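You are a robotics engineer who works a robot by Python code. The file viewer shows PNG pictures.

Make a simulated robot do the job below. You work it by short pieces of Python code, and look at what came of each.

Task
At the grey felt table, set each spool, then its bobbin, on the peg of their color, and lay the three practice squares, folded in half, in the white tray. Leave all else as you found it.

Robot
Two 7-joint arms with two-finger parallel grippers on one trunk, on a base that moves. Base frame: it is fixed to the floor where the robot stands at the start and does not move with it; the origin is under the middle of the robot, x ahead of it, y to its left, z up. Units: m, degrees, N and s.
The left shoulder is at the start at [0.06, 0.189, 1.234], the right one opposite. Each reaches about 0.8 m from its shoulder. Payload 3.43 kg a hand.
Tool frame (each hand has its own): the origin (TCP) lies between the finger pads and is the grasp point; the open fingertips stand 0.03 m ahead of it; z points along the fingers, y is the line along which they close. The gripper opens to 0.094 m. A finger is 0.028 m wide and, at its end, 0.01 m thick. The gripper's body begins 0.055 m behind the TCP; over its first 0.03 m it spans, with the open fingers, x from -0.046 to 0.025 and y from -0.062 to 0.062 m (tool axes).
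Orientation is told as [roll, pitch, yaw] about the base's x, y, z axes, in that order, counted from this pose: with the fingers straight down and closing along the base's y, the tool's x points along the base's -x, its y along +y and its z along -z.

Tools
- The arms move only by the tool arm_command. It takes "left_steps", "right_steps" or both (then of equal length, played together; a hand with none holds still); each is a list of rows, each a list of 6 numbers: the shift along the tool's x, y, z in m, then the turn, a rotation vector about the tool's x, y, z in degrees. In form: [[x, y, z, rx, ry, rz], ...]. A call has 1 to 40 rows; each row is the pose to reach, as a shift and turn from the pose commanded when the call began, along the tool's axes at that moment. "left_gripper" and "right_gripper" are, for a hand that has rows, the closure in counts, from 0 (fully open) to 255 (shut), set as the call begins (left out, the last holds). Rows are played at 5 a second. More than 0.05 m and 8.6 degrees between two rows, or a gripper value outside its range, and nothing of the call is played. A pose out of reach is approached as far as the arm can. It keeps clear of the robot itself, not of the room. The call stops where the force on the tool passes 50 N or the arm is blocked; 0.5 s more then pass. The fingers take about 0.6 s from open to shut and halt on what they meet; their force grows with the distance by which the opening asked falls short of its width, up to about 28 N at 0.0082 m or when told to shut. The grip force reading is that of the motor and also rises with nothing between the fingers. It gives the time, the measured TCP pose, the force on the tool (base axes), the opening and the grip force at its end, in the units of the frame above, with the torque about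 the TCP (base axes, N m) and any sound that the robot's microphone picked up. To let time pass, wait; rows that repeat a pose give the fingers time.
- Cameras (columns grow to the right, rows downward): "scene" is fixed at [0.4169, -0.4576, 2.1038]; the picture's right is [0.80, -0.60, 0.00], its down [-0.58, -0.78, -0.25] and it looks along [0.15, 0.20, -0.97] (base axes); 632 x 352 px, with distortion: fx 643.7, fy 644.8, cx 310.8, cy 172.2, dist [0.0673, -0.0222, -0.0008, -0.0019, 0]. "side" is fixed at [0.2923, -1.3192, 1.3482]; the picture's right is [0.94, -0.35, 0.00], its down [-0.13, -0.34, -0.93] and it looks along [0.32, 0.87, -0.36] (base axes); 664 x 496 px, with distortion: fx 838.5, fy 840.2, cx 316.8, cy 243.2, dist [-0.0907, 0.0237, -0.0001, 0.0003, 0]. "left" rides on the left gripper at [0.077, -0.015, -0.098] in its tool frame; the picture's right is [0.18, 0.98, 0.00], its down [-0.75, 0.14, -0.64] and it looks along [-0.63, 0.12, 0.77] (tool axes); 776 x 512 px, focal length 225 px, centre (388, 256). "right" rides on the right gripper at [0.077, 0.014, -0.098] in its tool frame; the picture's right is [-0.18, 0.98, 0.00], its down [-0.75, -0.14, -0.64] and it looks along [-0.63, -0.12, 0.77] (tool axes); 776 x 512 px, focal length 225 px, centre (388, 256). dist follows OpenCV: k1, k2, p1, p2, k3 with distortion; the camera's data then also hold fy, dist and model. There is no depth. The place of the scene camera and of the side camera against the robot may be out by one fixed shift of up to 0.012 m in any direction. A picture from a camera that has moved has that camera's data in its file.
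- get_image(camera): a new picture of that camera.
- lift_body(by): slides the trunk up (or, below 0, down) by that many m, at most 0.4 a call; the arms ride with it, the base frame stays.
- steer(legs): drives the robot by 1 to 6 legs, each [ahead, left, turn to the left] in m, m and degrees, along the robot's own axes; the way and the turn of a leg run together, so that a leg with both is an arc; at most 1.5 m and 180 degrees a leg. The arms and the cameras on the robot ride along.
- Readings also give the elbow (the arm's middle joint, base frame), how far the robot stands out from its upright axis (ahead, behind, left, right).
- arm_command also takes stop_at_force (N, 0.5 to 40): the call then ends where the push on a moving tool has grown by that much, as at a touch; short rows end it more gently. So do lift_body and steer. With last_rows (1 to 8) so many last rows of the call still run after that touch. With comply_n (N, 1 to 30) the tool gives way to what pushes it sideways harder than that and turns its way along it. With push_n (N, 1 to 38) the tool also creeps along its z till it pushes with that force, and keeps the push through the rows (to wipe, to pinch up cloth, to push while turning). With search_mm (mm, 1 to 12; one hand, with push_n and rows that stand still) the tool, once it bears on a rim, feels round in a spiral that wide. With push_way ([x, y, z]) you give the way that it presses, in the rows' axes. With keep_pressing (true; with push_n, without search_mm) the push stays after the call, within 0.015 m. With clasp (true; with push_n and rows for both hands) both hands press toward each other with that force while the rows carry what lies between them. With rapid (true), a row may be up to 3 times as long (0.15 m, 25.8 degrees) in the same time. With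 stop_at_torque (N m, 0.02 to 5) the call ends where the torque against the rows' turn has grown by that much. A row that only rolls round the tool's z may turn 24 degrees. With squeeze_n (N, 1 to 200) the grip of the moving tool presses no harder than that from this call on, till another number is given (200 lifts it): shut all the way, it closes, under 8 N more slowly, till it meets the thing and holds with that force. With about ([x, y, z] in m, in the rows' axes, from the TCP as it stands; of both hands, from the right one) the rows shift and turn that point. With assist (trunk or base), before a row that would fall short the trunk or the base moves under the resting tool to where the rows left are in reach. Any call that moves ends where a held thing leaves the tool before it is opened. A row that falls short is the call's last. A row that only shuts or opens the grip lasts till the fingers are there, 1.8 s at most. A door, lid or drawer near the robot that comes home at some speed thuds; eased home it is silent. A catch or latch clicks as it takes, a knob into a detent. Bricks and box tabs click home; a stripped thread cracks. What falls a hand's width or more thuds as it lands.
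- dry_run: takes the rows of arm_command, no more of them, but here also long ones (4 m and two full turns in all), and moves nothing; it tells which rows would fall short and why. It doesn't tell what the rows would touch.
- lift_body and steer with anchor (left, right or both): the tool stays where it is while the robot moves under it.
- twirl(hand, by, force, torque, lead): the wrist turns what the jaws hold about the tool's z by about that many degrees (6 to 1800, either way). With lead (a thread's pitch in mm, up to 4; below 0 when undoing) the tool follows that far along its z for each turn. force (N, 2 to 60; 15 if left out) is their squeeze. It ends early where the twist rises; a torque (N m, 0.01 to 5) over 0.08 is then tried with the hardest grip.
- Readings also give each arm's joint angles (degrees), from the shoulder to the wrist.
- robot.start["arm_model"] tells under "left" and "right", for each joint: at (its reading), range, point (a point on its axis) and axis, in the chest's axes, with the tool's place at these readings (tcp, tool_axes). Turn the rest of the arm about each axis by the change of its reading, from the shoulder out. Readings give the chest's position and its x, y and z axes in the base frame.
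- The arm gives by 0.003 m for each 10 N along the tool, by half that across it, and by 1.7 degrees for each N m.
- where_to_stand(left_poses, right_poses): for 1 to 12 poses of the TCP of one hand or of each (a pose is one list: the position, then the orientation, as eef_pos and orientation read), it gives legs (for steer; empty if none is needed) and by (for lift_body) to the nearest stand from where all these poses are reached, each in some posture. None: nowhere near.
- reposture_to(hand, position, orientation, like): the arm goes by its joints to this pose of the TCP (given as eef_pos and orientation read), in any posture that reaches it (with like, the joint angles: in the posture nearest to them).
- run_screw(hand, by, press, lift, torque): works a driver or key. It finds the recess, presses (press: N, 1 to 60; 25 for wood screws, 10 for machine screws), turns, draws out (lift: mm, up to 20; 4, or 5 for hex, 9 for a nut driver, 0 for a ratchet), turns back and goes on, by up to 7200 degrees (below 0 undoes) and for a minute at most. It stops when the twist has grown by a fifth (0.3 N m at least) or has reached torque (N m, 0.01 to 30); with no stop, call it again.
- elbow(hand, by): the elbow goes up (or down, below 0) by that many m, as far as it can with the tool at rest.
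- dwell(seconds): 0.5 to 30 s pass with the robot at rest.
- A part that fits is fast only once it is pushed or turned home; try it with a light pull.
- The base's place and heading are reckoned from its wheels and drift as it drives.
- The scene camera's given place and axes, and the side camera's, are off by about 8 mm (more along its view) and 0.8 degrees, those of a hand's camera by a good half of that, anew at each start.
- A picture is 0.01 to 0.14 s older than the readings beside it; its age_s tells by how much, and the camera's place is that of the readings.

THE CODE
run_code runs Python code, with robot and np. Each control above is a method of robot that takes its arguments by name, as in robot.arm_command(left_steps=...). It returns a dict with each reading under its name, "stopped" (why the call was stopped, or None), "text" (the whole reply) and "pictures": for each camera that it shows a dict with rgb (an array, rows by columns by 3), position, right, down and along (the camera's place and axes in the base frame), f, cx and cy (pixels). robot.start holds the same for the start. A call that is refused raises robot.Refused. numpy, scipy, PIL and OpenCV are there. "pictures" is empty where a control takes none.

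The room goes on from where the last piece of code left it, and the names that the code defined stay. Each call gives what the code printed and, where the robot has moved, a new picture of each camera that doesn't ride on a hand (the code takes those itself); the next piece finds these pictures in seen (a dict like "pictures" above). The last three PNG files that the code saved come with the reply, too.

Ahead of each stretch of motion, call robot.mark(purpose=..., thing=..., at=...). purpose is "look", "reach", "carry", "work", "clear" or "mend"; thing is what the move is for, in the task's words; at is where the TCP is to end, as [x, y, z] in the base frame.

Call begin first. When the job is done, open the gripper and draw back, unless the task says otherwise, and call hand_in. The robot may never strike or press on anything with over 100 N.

Request:
begin()

```text
The code runs in /workdir/runs/start0.
time: 0.0
left_eef_pos: [0.4108, 0.0317, 0.9519]
left_orientation: [0.1, 0.2, 0.0]
left_wrist_force: [0.0, 0.0, 0.0]
left_wrist_torque: [0.0, 0.0, 0.0]
left_width: 0.094
left_gripper_force: 0.1
left_joint angles: [-24.1, 38.2, 25.3, 95.9, 0.0, 20.7, 24.2]
left_elbow: [0.2931, 0.084, 1.399]
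right_eef_pos: [0.3182, -0.2672, 1.0047]
right_orientation: [0.0, -0.1, 0.2]
right_wrist_force: [0.0, 0.0, 0.0]
right_wrist_torque: [0.0, 0.0, 0.0]
right_width: 0.094
right_gripper_force: 0.0
right_joint angles: [16.8, 5.5, 46.6, 112.4, 0.0, 15.3, -16.9]
right_elbow: [0.2148, -0.2359, 1.4621]
trunk travel left (down, up): [-0.806, 0.184]
robot x, y, heading: [-0.0002, 0.0, 0.0]
stands out: [0.46, 0.23, 0.27, 0.33]
chest position: [0.0017, -0.001, 1.2339]
chest axes: [[1.0, 0.0, -0.0014], [0.0, 1.0, 0.0007], [0.0014, -0.0007, 1.0]]
at 0 s; pictures: scene, side
```

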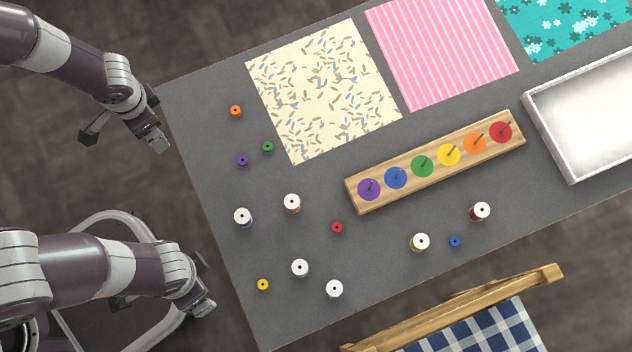

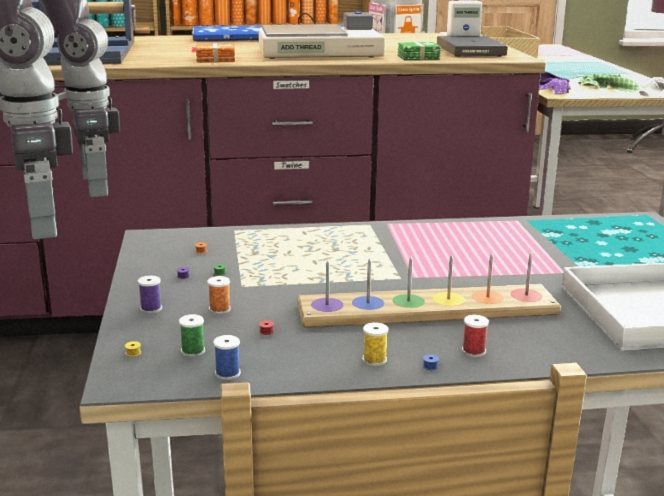

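```python
import cv2, numpy as np, os, json
from PIL import Image
print(robot.start.keys())
for k,v in robot.start.items():
    if k not in ('pictures','text'): print(k, v)
for c,p in robot.start['pictures'].items():
    print(c, {k:v for k,v in p.items() if k!='rgb'})
def save(name, rgb, s=1):
    im=Image.fromarray(np.asarray(rgb).astype(np.uint8))
    if s!=1: im=im.resize((int(im.width*s),int(im.height*s)),Image.BICUBIC)
    im.save(name)
L=robot.get_image(camera='left'); R=robot.get_image(camera='right')
print(L.keys())
L0=L['pictures']['left']; R0=R['pictures']['right']
print({k:v for k,v in L0.items() if k!='rgb'})
print({k:v for k,v in R0.items() if k!='rgb'})
save('l.png',L0['rgb'],2); save('r.png',R0['rgb'],2)
save('scene.png',robot.start['pictures']['scene']['rgb'],3)
```

```text
dict_keys(['stopped', 'text', 'time', 'left_eef_pos', 'left_orientation', 'left_wrist_force', 'left_wrist_torque', 'left_width', 'left_gripper_force', 'left_joint angles', 'left_elbow', 'right_eef_pos', 'right_orientation', 'right_wrist_force', 'right_wrist_torque', 'right_width', 'right_gripper_force', 'right_joint angles', 'right_elbow', 'trunk travel left (down, up)', 'robot x, y, heading', 'stands out', 'chest position', 'chest axes', 'pictures', 'arm_model'])
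stopped None
time 0.0
left_eef_pos [0.4108, 0.0317, 0.9519]
left_orientation [0.1, 0.2, 0.0]
left_wrist_force [0.0, 0.0, 0.0]
left_wrist_torque [0.0, 0.0, 0.0]
left_width 0.094
left_gripper_force 0.1
left_joint angles [-24.1, 38.2, 25.3, 95.9, 0.0, 20.7, 24.2]
left_elbow [0.2931, 0.084, 1.399]
right_eef_pos [0.3182, -0.2672, 1.0047]
right_orientation [0.0, -0.1, 0.2]
right_wrist_force [0.0, 0.0, 0.0]
right_wrist_torque [0.0, 0.0, 0.0]
right_width 0.094
right_gripper_force 0.0
right_joint angles [16.8, 5.5, 46.6, 112.4, 0.0, 15.3, -16.9]
right_elbow [0.2148, -0.2359, 1.4621]
trunk travel left (down, up) [-0.806, 0.184]
robot x, y, heading [-0.0002, 0.0, 0.0]
stands out [0.46, 0.23, 0.27, 0.33]
chest position [0.0017, -0.001, 1.2339]
chest axes [[1.0, 0.0, -0.0014], [0.0, 1.0, 0.0007], [0.0014, -0.0007, 1.0]]
arm_model {'left': {'at': [-24.15, 38.23, 25.25, 95.92, -0.01, 20.74, 24.19], 'range': [[-129.0, 129.0], [-18.0, 155.0], [-26.0, 95.0], [2.0, 147.0], [-164.0, 164.0], [-115.0, 55.0], [-172.0, 172.0]], 'point': [[0.0584, 0.1897, -0.0997], [0.0582, 0.1898, 0.0003], [0.1477, 0.1497, 0.1252], [0.2914, 0.0852, 0.1653], [0.3489, 0.0594, 0.0966], [0.4082, 0.0328, -0.0754], [0.4081, 0.0329, -0.1454]], 'axis': [[-0.0014, 0.0007, 1.0], [0.4091, 0.9125, -0.0001], [0.4091, 0.9125, -0.0001], [0.4091, 0.9125, -0.0001], [-0.3224, 0.1447, 0.9355], [0.4092, 0.9125, -0.0001], [0.0007, -0.0002, 1.0]], 'slides': [False, False, False, False, False, False, False], 'tcp': [0.4081, 0.0329, -0.2804], 'tool_axes': [[-1.0, -0.0007, 0.0007], [-0.0007, 1.0, 0.0002], [-0.0007, 0.0002, -1.0]]}, 'right': {'at': [16.81, 5.54, 46.59, 112.39, -0.03, 15.29, -16.93], 'range': [[-129.0, 129.0], [-18.0, 155.0], [-26.0, 95.0], [2.0, 147.0], [-164.0, 164.0], [-115.0, 55.0], [-172.0, 172.0]], 'point': [[0.0584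, -0.188, -0.0994], [0.0582, -0.1879, 0.0006], [0.0727, -0.1922, 0.1587], [0.2129, -0.2346, 0.229], [0.2671, -0.251, 0.1549], [0.3144, -0.2653, -0.0223], [0.3147, -0.2654, -0.0923]], 'axis': [[0.0014, -0.0007, -1.0], [0.2892, 0.9573, -0.0003], [0.2892, 0.9573, -0.0003], [0.2892, 0.9573, -0.0003], [0.2568, -0.0779, -0.9633], [0.2886, 0.9574, -0.0005], [0.0045, -0.0018, -1.0]], 'slides': [False, False, False, False, False, False, False], 'tcp': [0.3153, -0.2657, -0.2273], 'tool_axes': [[-1.0, -0.0027, -0.0045], [-0.0027, 1.0, -0.0018], [0.0045, -0.0018, -1.0]]}}
scene {'position': array([ 0.4169, -0.4576,  2.1038]), 'right': array([ 0.8011, -0.5986,  0.    ]), 'down': array([-0.5796, -0.7756, -0.25  ]), 'along': array([ 0.1496,  0.2003, -0.9682]), 'f': 643.7, 'cx': 310.8, 'cy': 172.2, 'fy': 644.8, 'dist': array([ 0.0673, -0.0222, -0.0008, -0.0019,  0.    ]), 'model': 'radial', 'age_s': 0.107}
right {'position': array([ 0.2409, -0.2529,  1.1017]), 'right': array([ 1.795e-01,  9.838e-01, -4.000e-04]), 'down': array([ 0.754 , -0.1373,  0.6424]), 'along': array([ 0.6319, -0.1156, -0.7665]), 'f': 225.3, 'cx': 388.0, 'cy': 256.0, 'age_s': 0.11}
left {'position': array([0.3342, 0.0167, 1.0496]), 'right': array([-0.1867,  0.9824,  0.0023]), 'down': array([0.7563, 0.1422, 0.6386]), 'along': array([ 0.627 ,  0.1211, -0.7695]), 'f': 225.3, 'cx': 388.0, 'cy': 256.0, 'age_s': 0.111}
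side {'position': array([ 0.2923, -1.3192,  1.3482]), 'right': array([ 0.9372, -0.3487,  0.    ]), 'down': array([-0.1268, -0.3408, -0.9315]), 'along': array([ 0.3249,  0.8731, -0.3636]), 'f': 838.5, 'cx': 316.8, 'cy': 243.2, 'fy': 840.2, 'dist': array([-0.0907,  0.0237, -0.0001,  0.0003,  0.    ]), 'model': 'radial', 'age_s': 0.093}
dict_keys(['stopped', 'text', 'taken', 'pictures'])
{'position': array([0.3342, 0.0167, 1.0496]), 'right': array([-0.1867,  0.9824,  0.0023]), 'down': array([0.7563, 0.1422, 0.6386]), 'along': array([ 0.627 ,  0.1211, -0.7695]), 'f': 225.3, 'cx': 388.0, 'cy': 256.0, 'age_s': 0.111}
{'position': array([ 0.2409, -0.2529,  1.1017]), 'right': array([ 1.795e-01,  9.838e-01, -4.000e-04]), 'down': array([ 0.754 , -0.1373,  0.6424]), 'along': array([ 0.6319, -0.1156, -0.7665]), 'f': 225.3, 'cx': 388.0, 'cy': 256.0, 'age_s': 0.11}
at 0 s; pictures: l.png, r.png, scene.png
```

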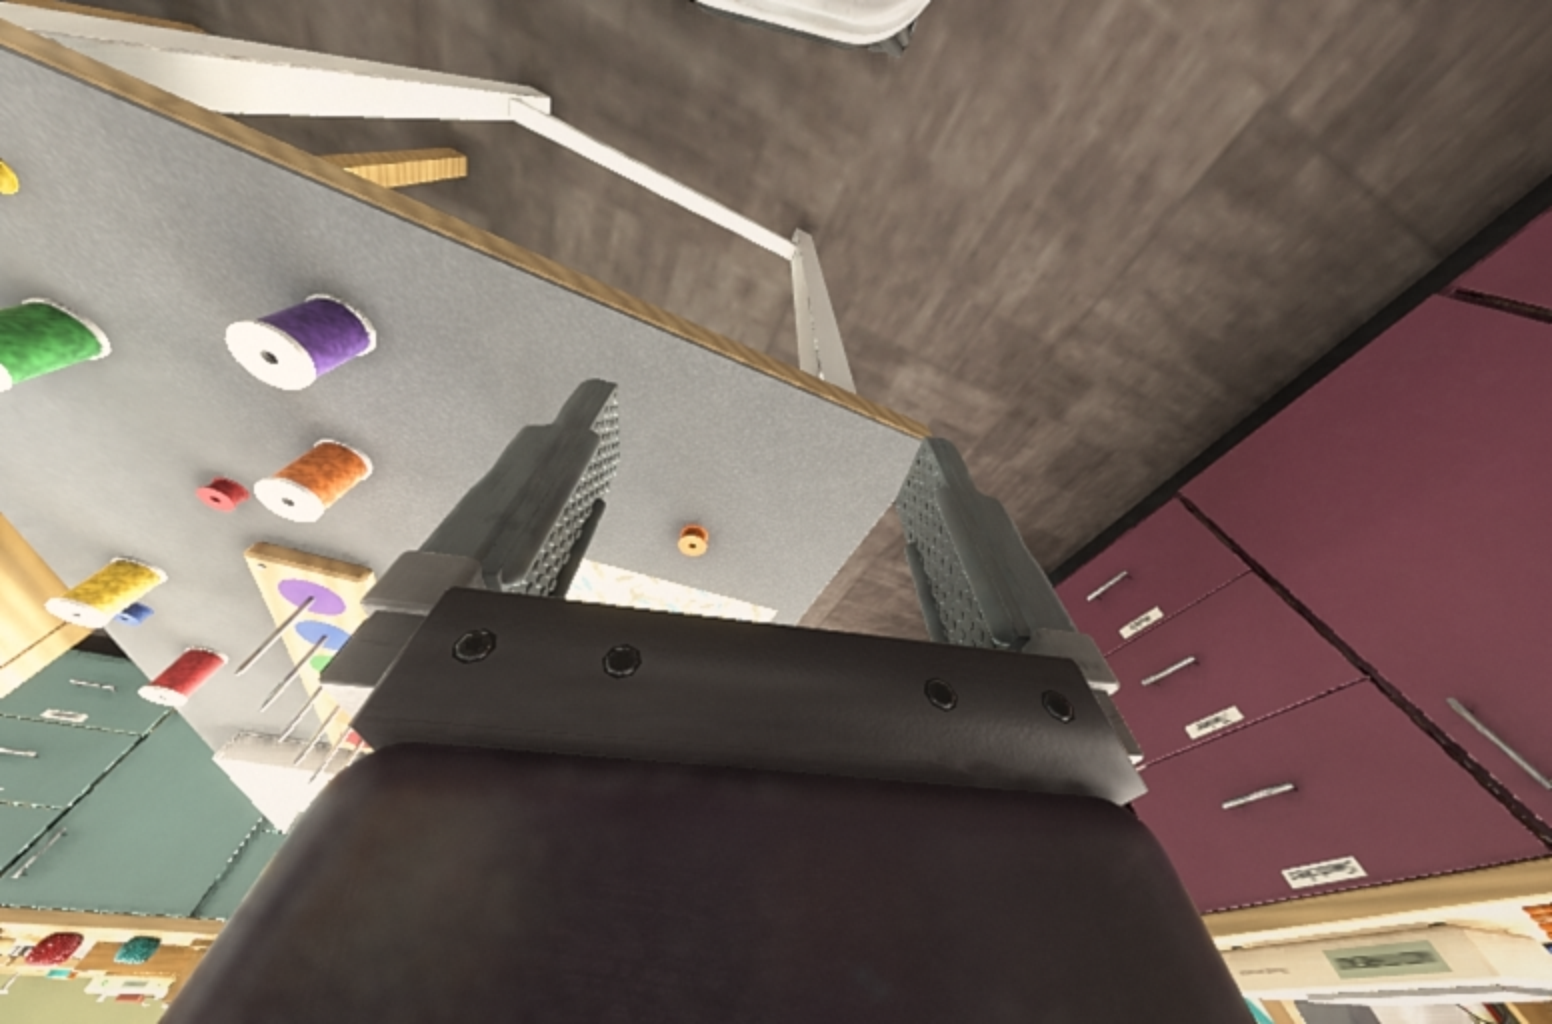

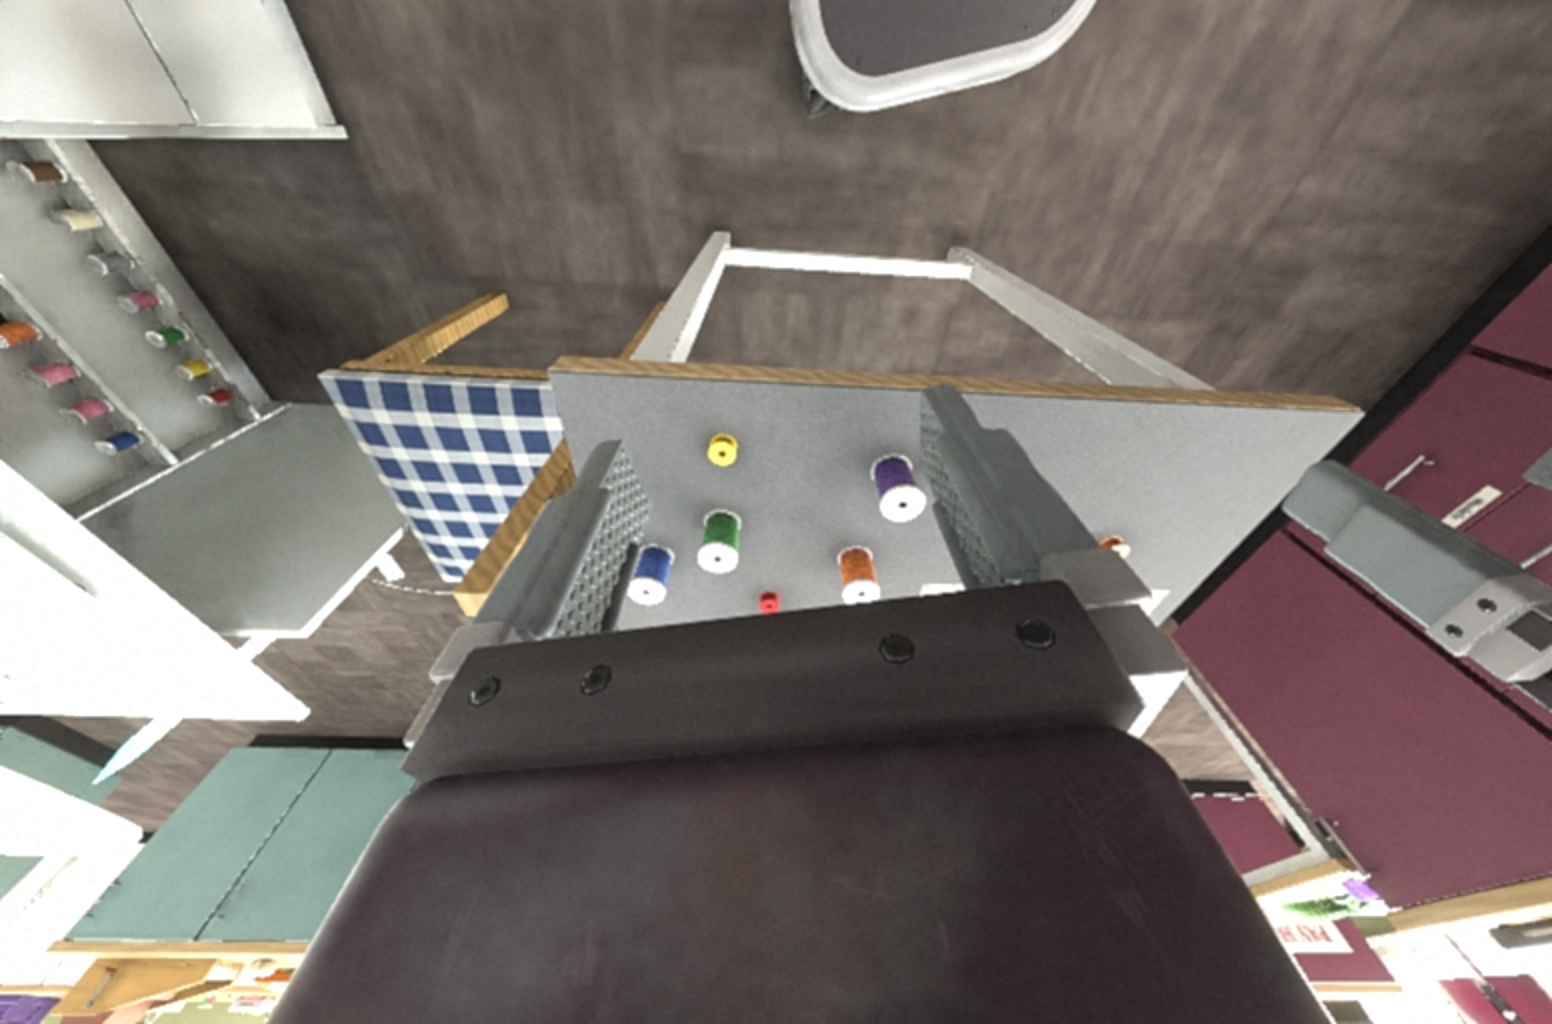

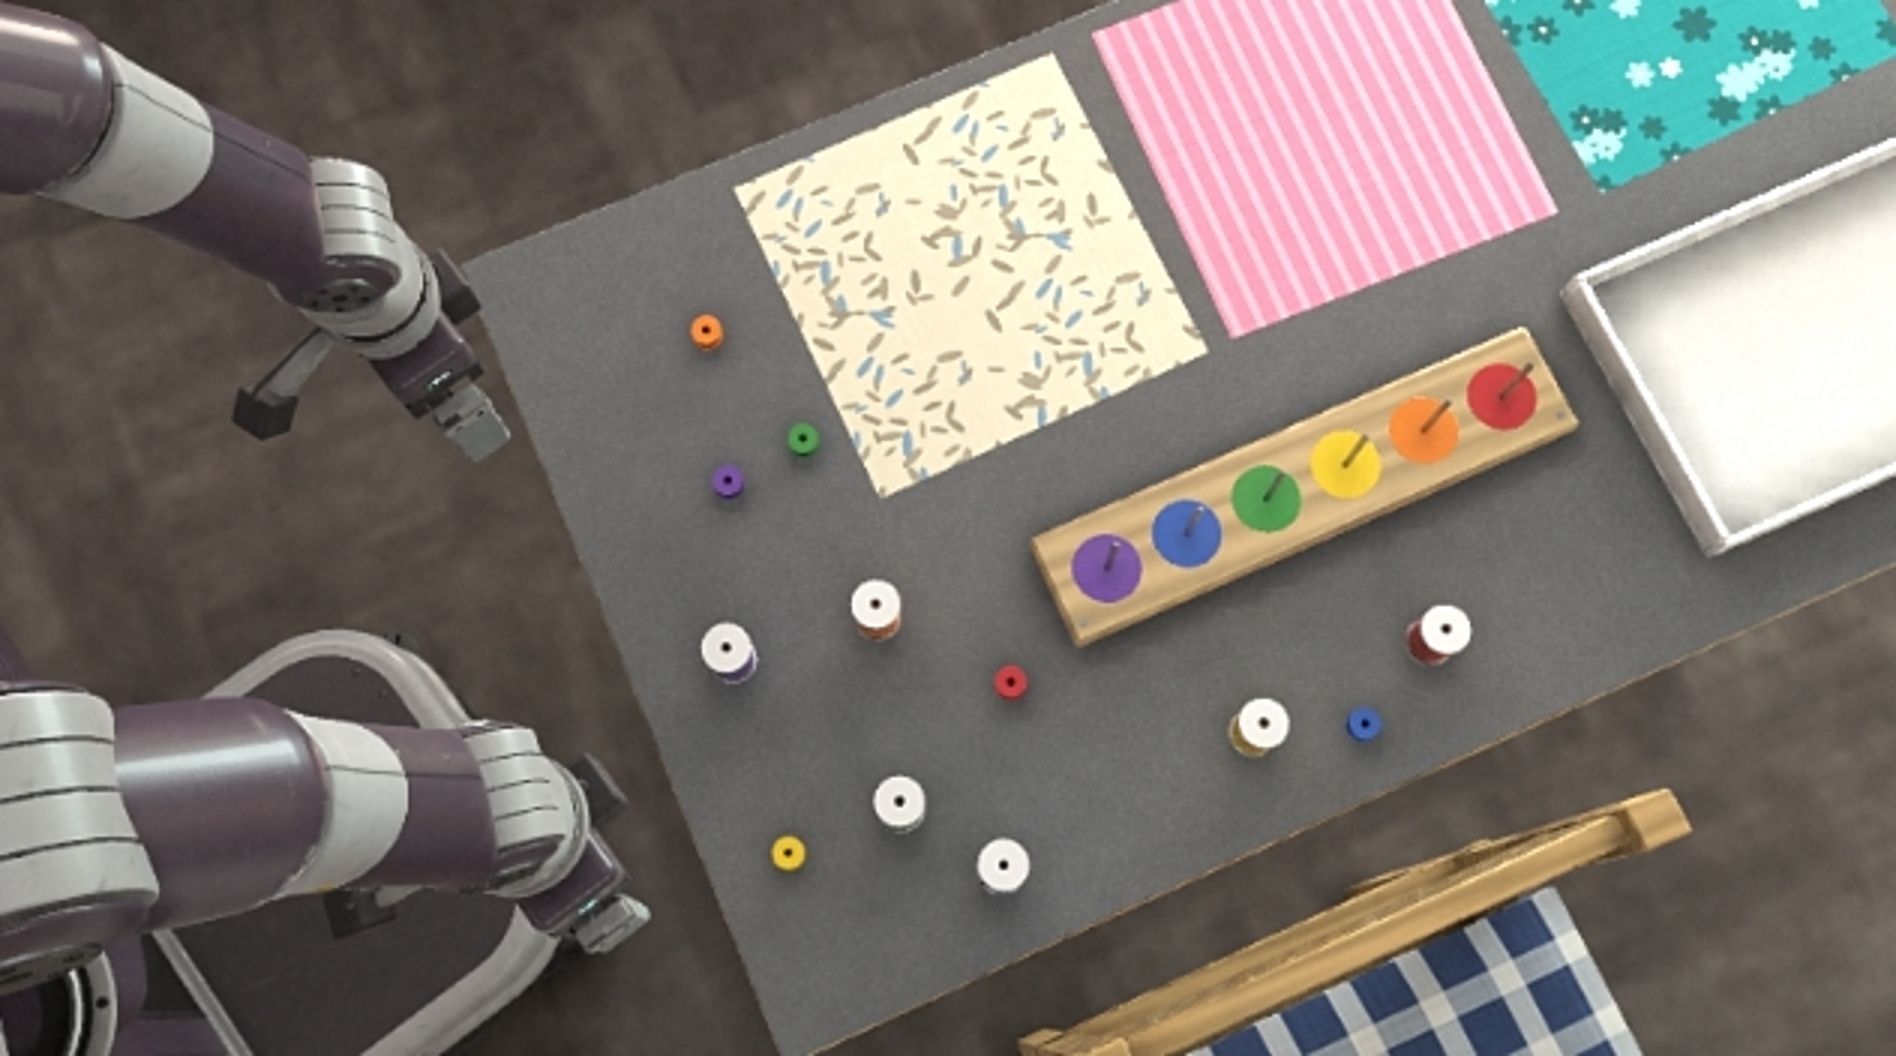

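```python
S0=robot.start['pictures']['scene']; D0=robot.start['pictures']['side']
def K(p): return np.array([[p['f'],0,p['cx']],[0,p.get('fy',p['f']),p['cy']],[0,0,1.]])
def Rc(p):
    M=np.array([p['right'],p['down'],p['along']],float)
    u,s,vt=np.linalg.svd(M); return u@vt
def ray(p,uv):
    uv=np.array(uv,float).reshape(-1,1,2)
    d=np.array(p.get('dist',np.zeros(5)),float)
    n=cv2.undistortPoints(uv,K(p),d).reshape(-1,2)
    v=np.c_[n,np.ones(len(n))]@Rc(p)
    v/=np.linalg.norm(v,axis=1)[:,None]
    return v if len(v)>1 else v[0]
def proj(p,X):
    X=np.array(X,float).reshape(-1,3)
    Xc=(X-p['position'])@Rc(p).T
    d=np.array(p.get('dist',np.zeros(5)),float)
    uv,_=cv2.projectPoints(Xc,np.zeros(3),np.zeros(3),K(p),d)
    uv=uv.reshape(-1,2)
    return uv if len(uv)>1 else uv[0]
def onz(p,uv,z):
    v=np.atleast_2d(ray(p,uv)); o=np.array(p['position'])
    X=o+v*((z-o[2])/v[:,2])[:,None]
    return X if len(X)>1 else X[0]
def tri(obs):
    A=np.zeros((3,3));b=np.zeros(3)
    for p,uv in obs:
        v=ray(p,uv);M=np.eye(3)-np.outer(v,v);A+=M;b+=M@p['position']
    X=np.linalg.solve(A,b)
    return X,[np.round(proj(p,X)-uv,1) for p,uv in obs]
def crop(name,p,x0,y0,x1,y1,s=4,grid=20):
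    rgb=p['rgb'] if isinstance(p,dict) else p
    im=cv2.resize(np.ascontiguousarray(rgb[y0:y1,x0:x1]).astype(np.uint8),None,fx=s,fy=s,interpolation=cv2.INTER_CUBIC)
    if grid:
        for x in range((x0//grid+1)*grid,x1,grid):
            X=int((x-x0+.5)*s); cv2.line(im,(X,0),(X,8),(0,255,0),1); cv2.putText(im,str(x),(X-12,20),cv2.FONT_HERSHEY_SIMPLEX,.4,(0,255,0),1)
        for y in range((y0//grid+1)*grid,y1,grid):
            Y=int((y-y0+.5)*s); cv2.line(im,(0,Y),(8,Y),(0,255,0),1); cv2.putText(im,str(y),(10,Y+4),cv2.FONT_HERSHEY_SIMPLEX,.4,(0,255,0),1)
    Image.fromarray(im).save(name)
np.set_printoptions(precision=4,suppress=True,linewidth=150)
crop('a.png',D0,70,210,370,420,5)
crop('b.png',D0,290,200,664,420,5)
save('side.png',D0['rgb'],2.5)
```

```text
at 0 s; pictures: a.png, b.png, side.png
```

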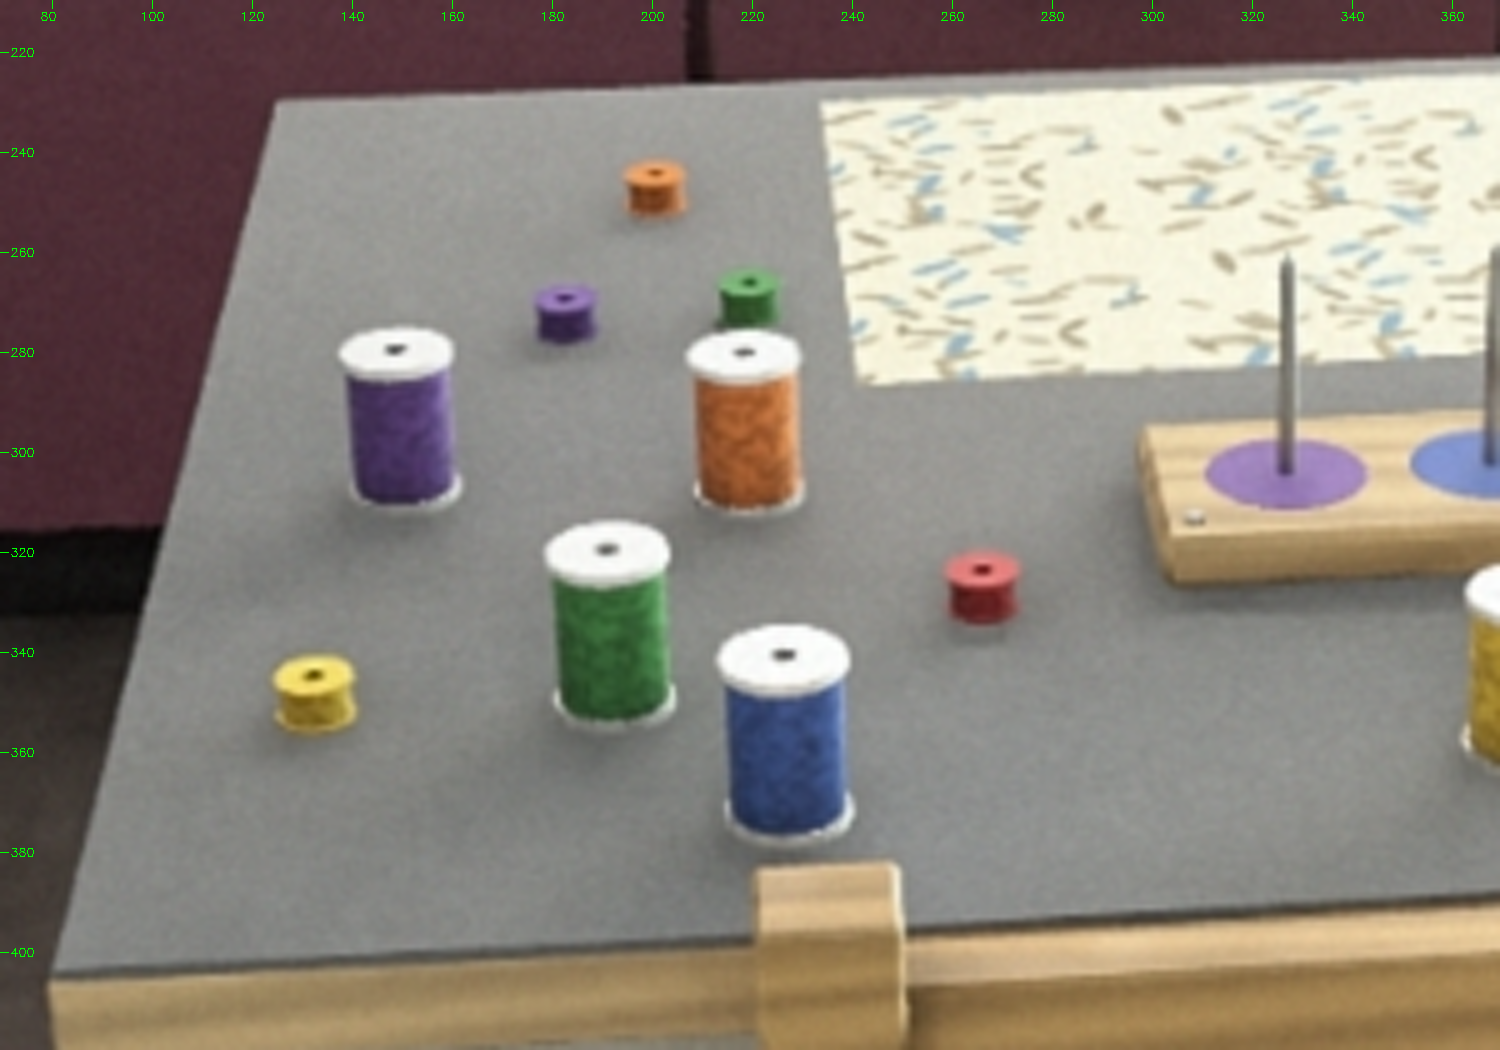

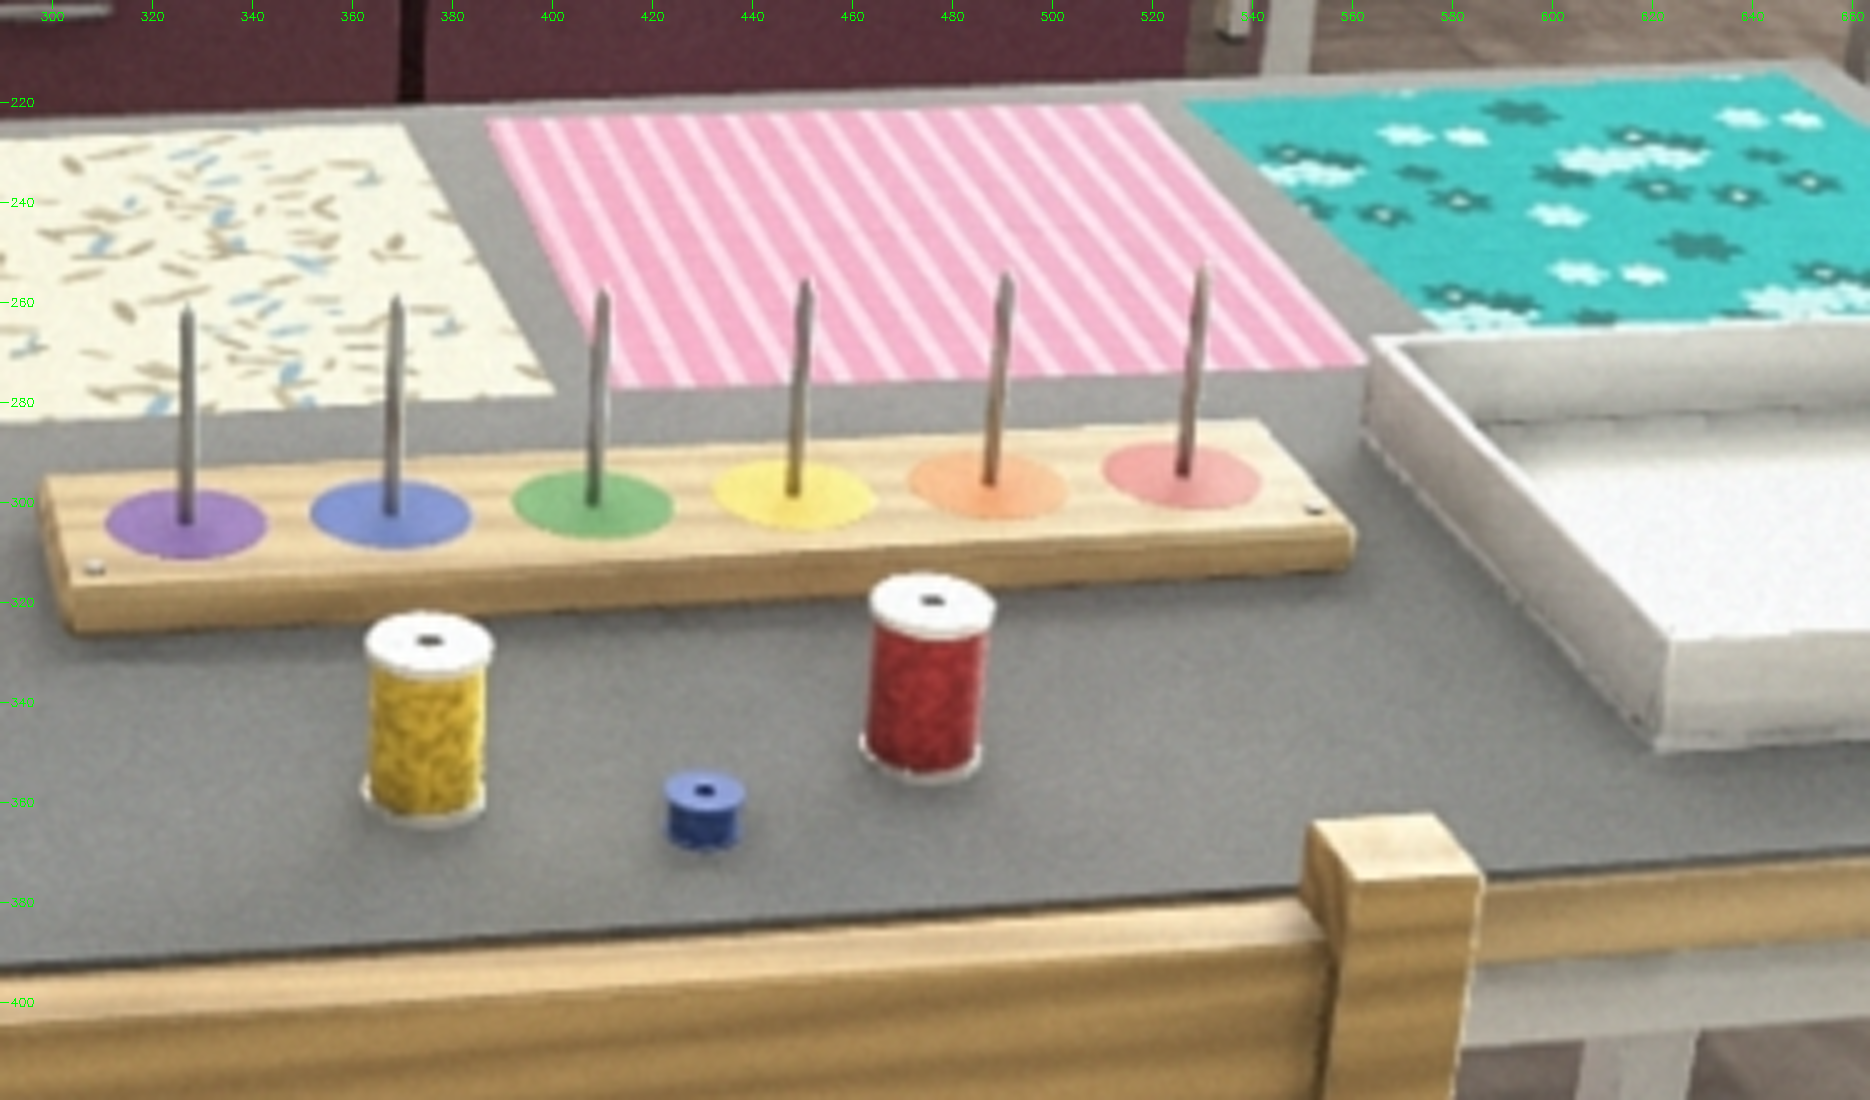

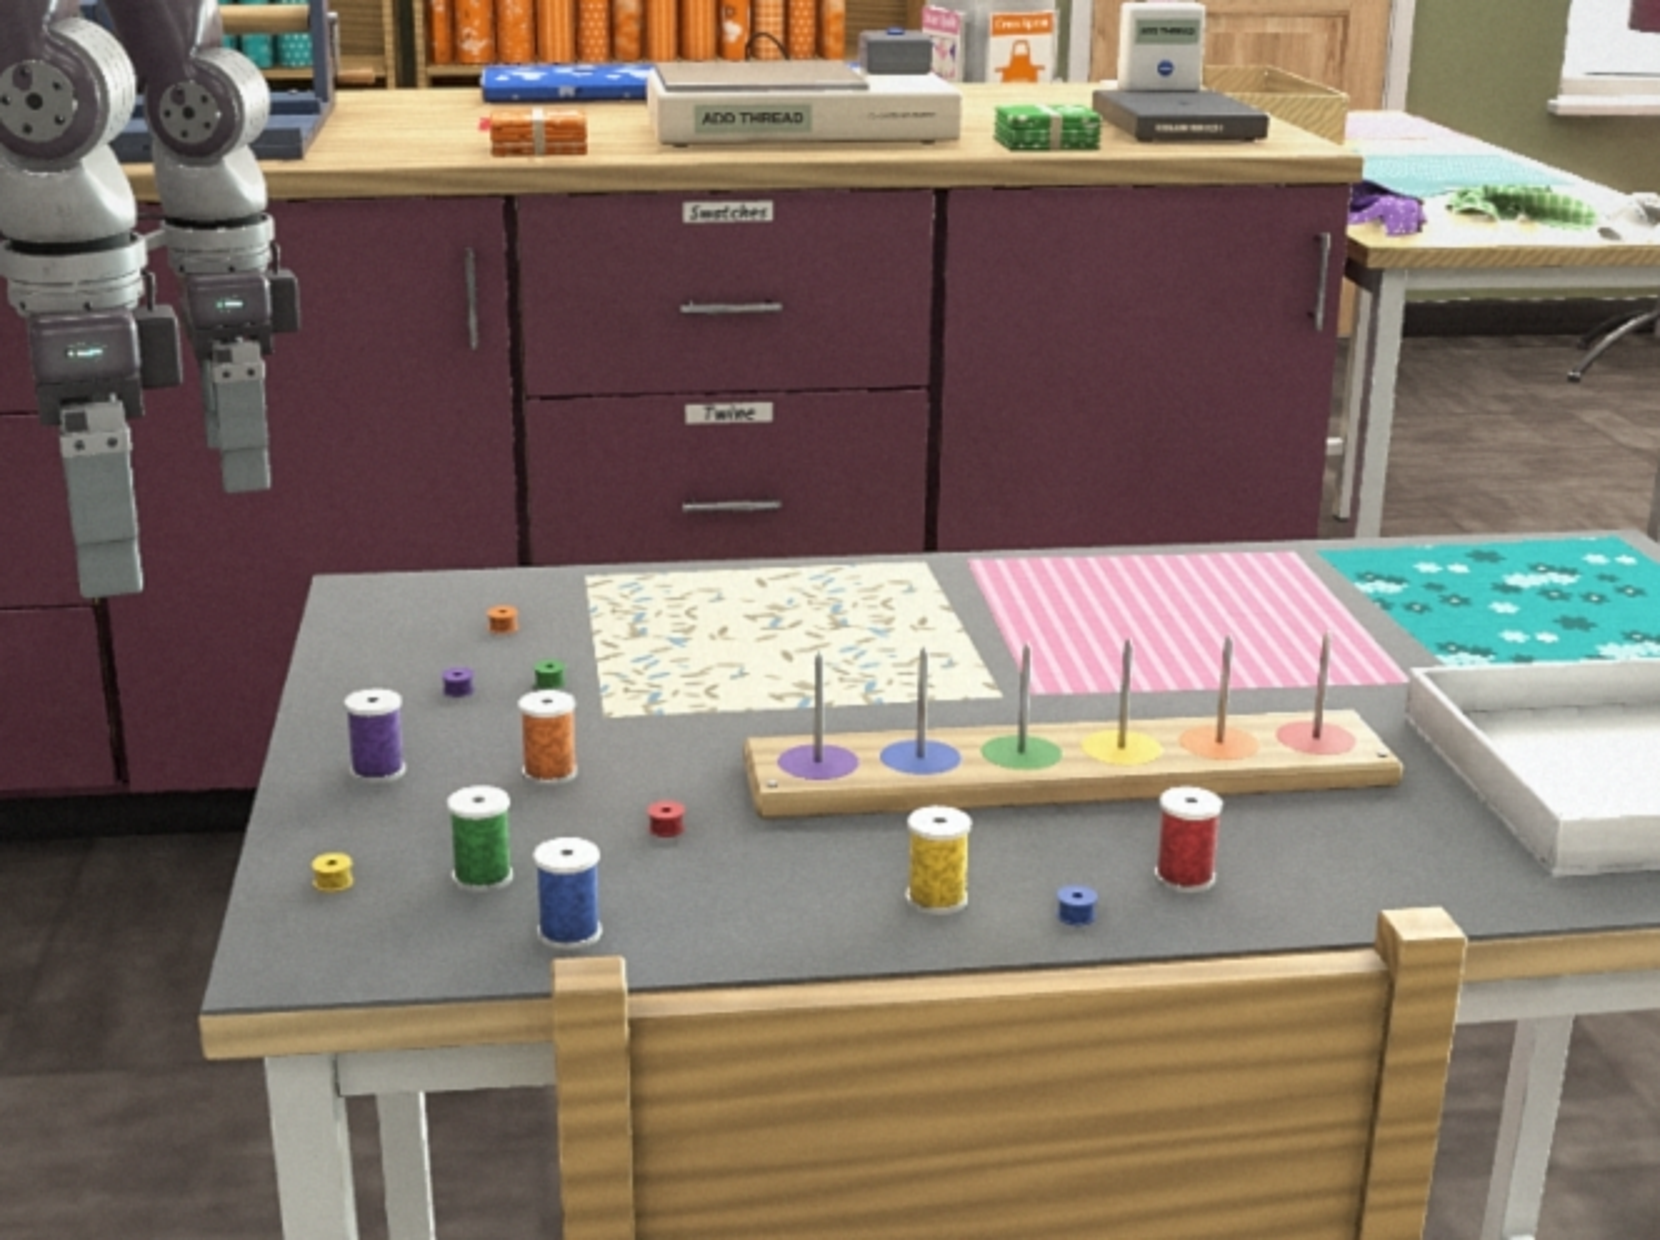

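```python
def grab(cam,n=6):
    acc=None
    for i in range(n):
        p=robot.get_image(camera=cam)['pictures'][cam]
        a=p['rgb'].astype(float); acc=a if acc is None else acc+a
    p=dict(p); p['rgb']=acc/n; return p
import time
t=time.time()
S1=grab('scene');D1=grab('side');L1=grab('left');R1=grab('right')
print(time.time()-t, np.abs(S1['rgb']-S0['rgb']).mean())
def hole(p,uv,r=3,it=3):
    g=p['rgb'].astype(float).max(2)
    c=np.array(uv,float)
    for _ in range(it):
        x0,y0=int(round(c[0])),int(round(c[1])); R_=int(np.ceil(r))+1
        ys,xs=np.mgrid[y0-R_:y0+R_+1,x0-R_:x0+R_+1]
        w=g[ys,xs]; m=np.hypot(xs-c[0],ys-c[1])<=r
        hi=np.percentile(w[m],70); ww=np.clip(hi-w-0.15*(hi-w[m].min()),0,None)*m
        c=np.array([(ww*xs).sum(),(ww*ys).sum()])/ww.sum()
    return c
sc={'Sp':(726,648),'So':(875,604),'Sg':(899,801),'Sb':(1003,865),'Sy':(1264,722),'Sr':(1446,629),
    'Bo':(706,329),'Bg':(802,438),'Bp':(728,480),'Br':(1010,682),'By':(788,853),'Bb':(1365,723)}
sd={'Sp':(148.6,279.4),'So':(218.4,280),'Sg':(191,319.3),'Sb':(226.3,340.4),'Sy':(375.4,327.6),'Sr':(476,319.6),
    'Bo':(200.5,244.2),'Bg':(219.3,266),'Bp':(182.5,269.2),'Br':(266,323.5),'By':(132.4,344.6),'Bb':(430.4,357.7)}
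OS={};OD={}
for k in sc:
    OS[k]=hole(S1,(np.array(sc[k])+.5)/3-.5,3); OD[k]=hole(D1,sd[k],2.2 if k[0]=='B' else 3)
    X,e=tri([(S1,OS[k]),(D1,OD[k])]); print(k,OS[k],OD[k],X,e)
crop('a.png',S1,335,100,540,225,9,10)
crop('b.png',L1,0,60,400,400,4)
crop('c.png',R1,290,180,600,320,6)
```

```text
12.660719871520996 1.0005489027937602
Sp [241.5997 215.2901] [148.5805 279.4342] [ 0.4499 -0.1883  0.8563] [array([ 0.6, -0.3]), array([-1. ,  0.1])]
So [291.3701 200.8134] [218.3591 280.0021] [ 0.5456 -0.2234  0.8553] [array([ 0.7, -0.3]), array([-1.1,  0.1])]
Sg [299.3733 266.6155] [190.9522 319.4285] [ 0.4807 -0.3367  0.8558] [array([ 0.4, -0.2]), array([-0.6,  0.1])]
Sb [334.0354 287.8899] [226.339  340.5149] [ 0.5097 -0.4088  0.8552] [array([ 0.3, -0.2]), array([-0.6,  0.1])]
Sy [420.8303 240.454 ] [375.5075 327.6346] [ 0.7006 -0.4375  0.853 ] [array([ 0.3, -0.1]), array([-0.5,  0.1])]
Sr [481.6011 209.0919] [476.0632 319.6268] [ 0.8362 -0.4608  0.8515] [array([ 0.3, -0.1]), array([-0.5,  0.1])]
Bo [234.8336 109.487 ] [200.7417 243.6142] [0.571  0.0117 0.8223] [array([ 1.2, -0.5]), array([-1.6,  0.2])]
Bg [267.0833 145.5923] [219.4295 265.941 ] [ 0.5784 -0.0925  0.8208] [array([ 0.9, -0.4]), array([-1.2,  0.1])]
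Bp [242.1252 159.56  ] [182.5141 269.158 ] [ 0.5193 -0.0862  0.8214] [array([ 0.8, -0.4]), array([-1.1,  0.1])]
Br [336.4598 226.8489] [265.9873 323.4835] [ 0.5897 -0.3142  0.8201] [array([ 0.5, -0.2]), array([-0.7,  0.1])]
By [262.189  283.7573] [132.3303 344.5438] [ 0.4041 -0.3165  0.8224] [array([ 0.4, -0.2]), array([-0.6,  0. ])]
Bb [454.6416 240.7191] [430.5329 357.5975] [ 0.762  -0.4775  0.8179] [array([ 0.1, -0. ]), array([-0.2,  0. ])]
at 0 s; pictures: a.png, b.png, c.png
```

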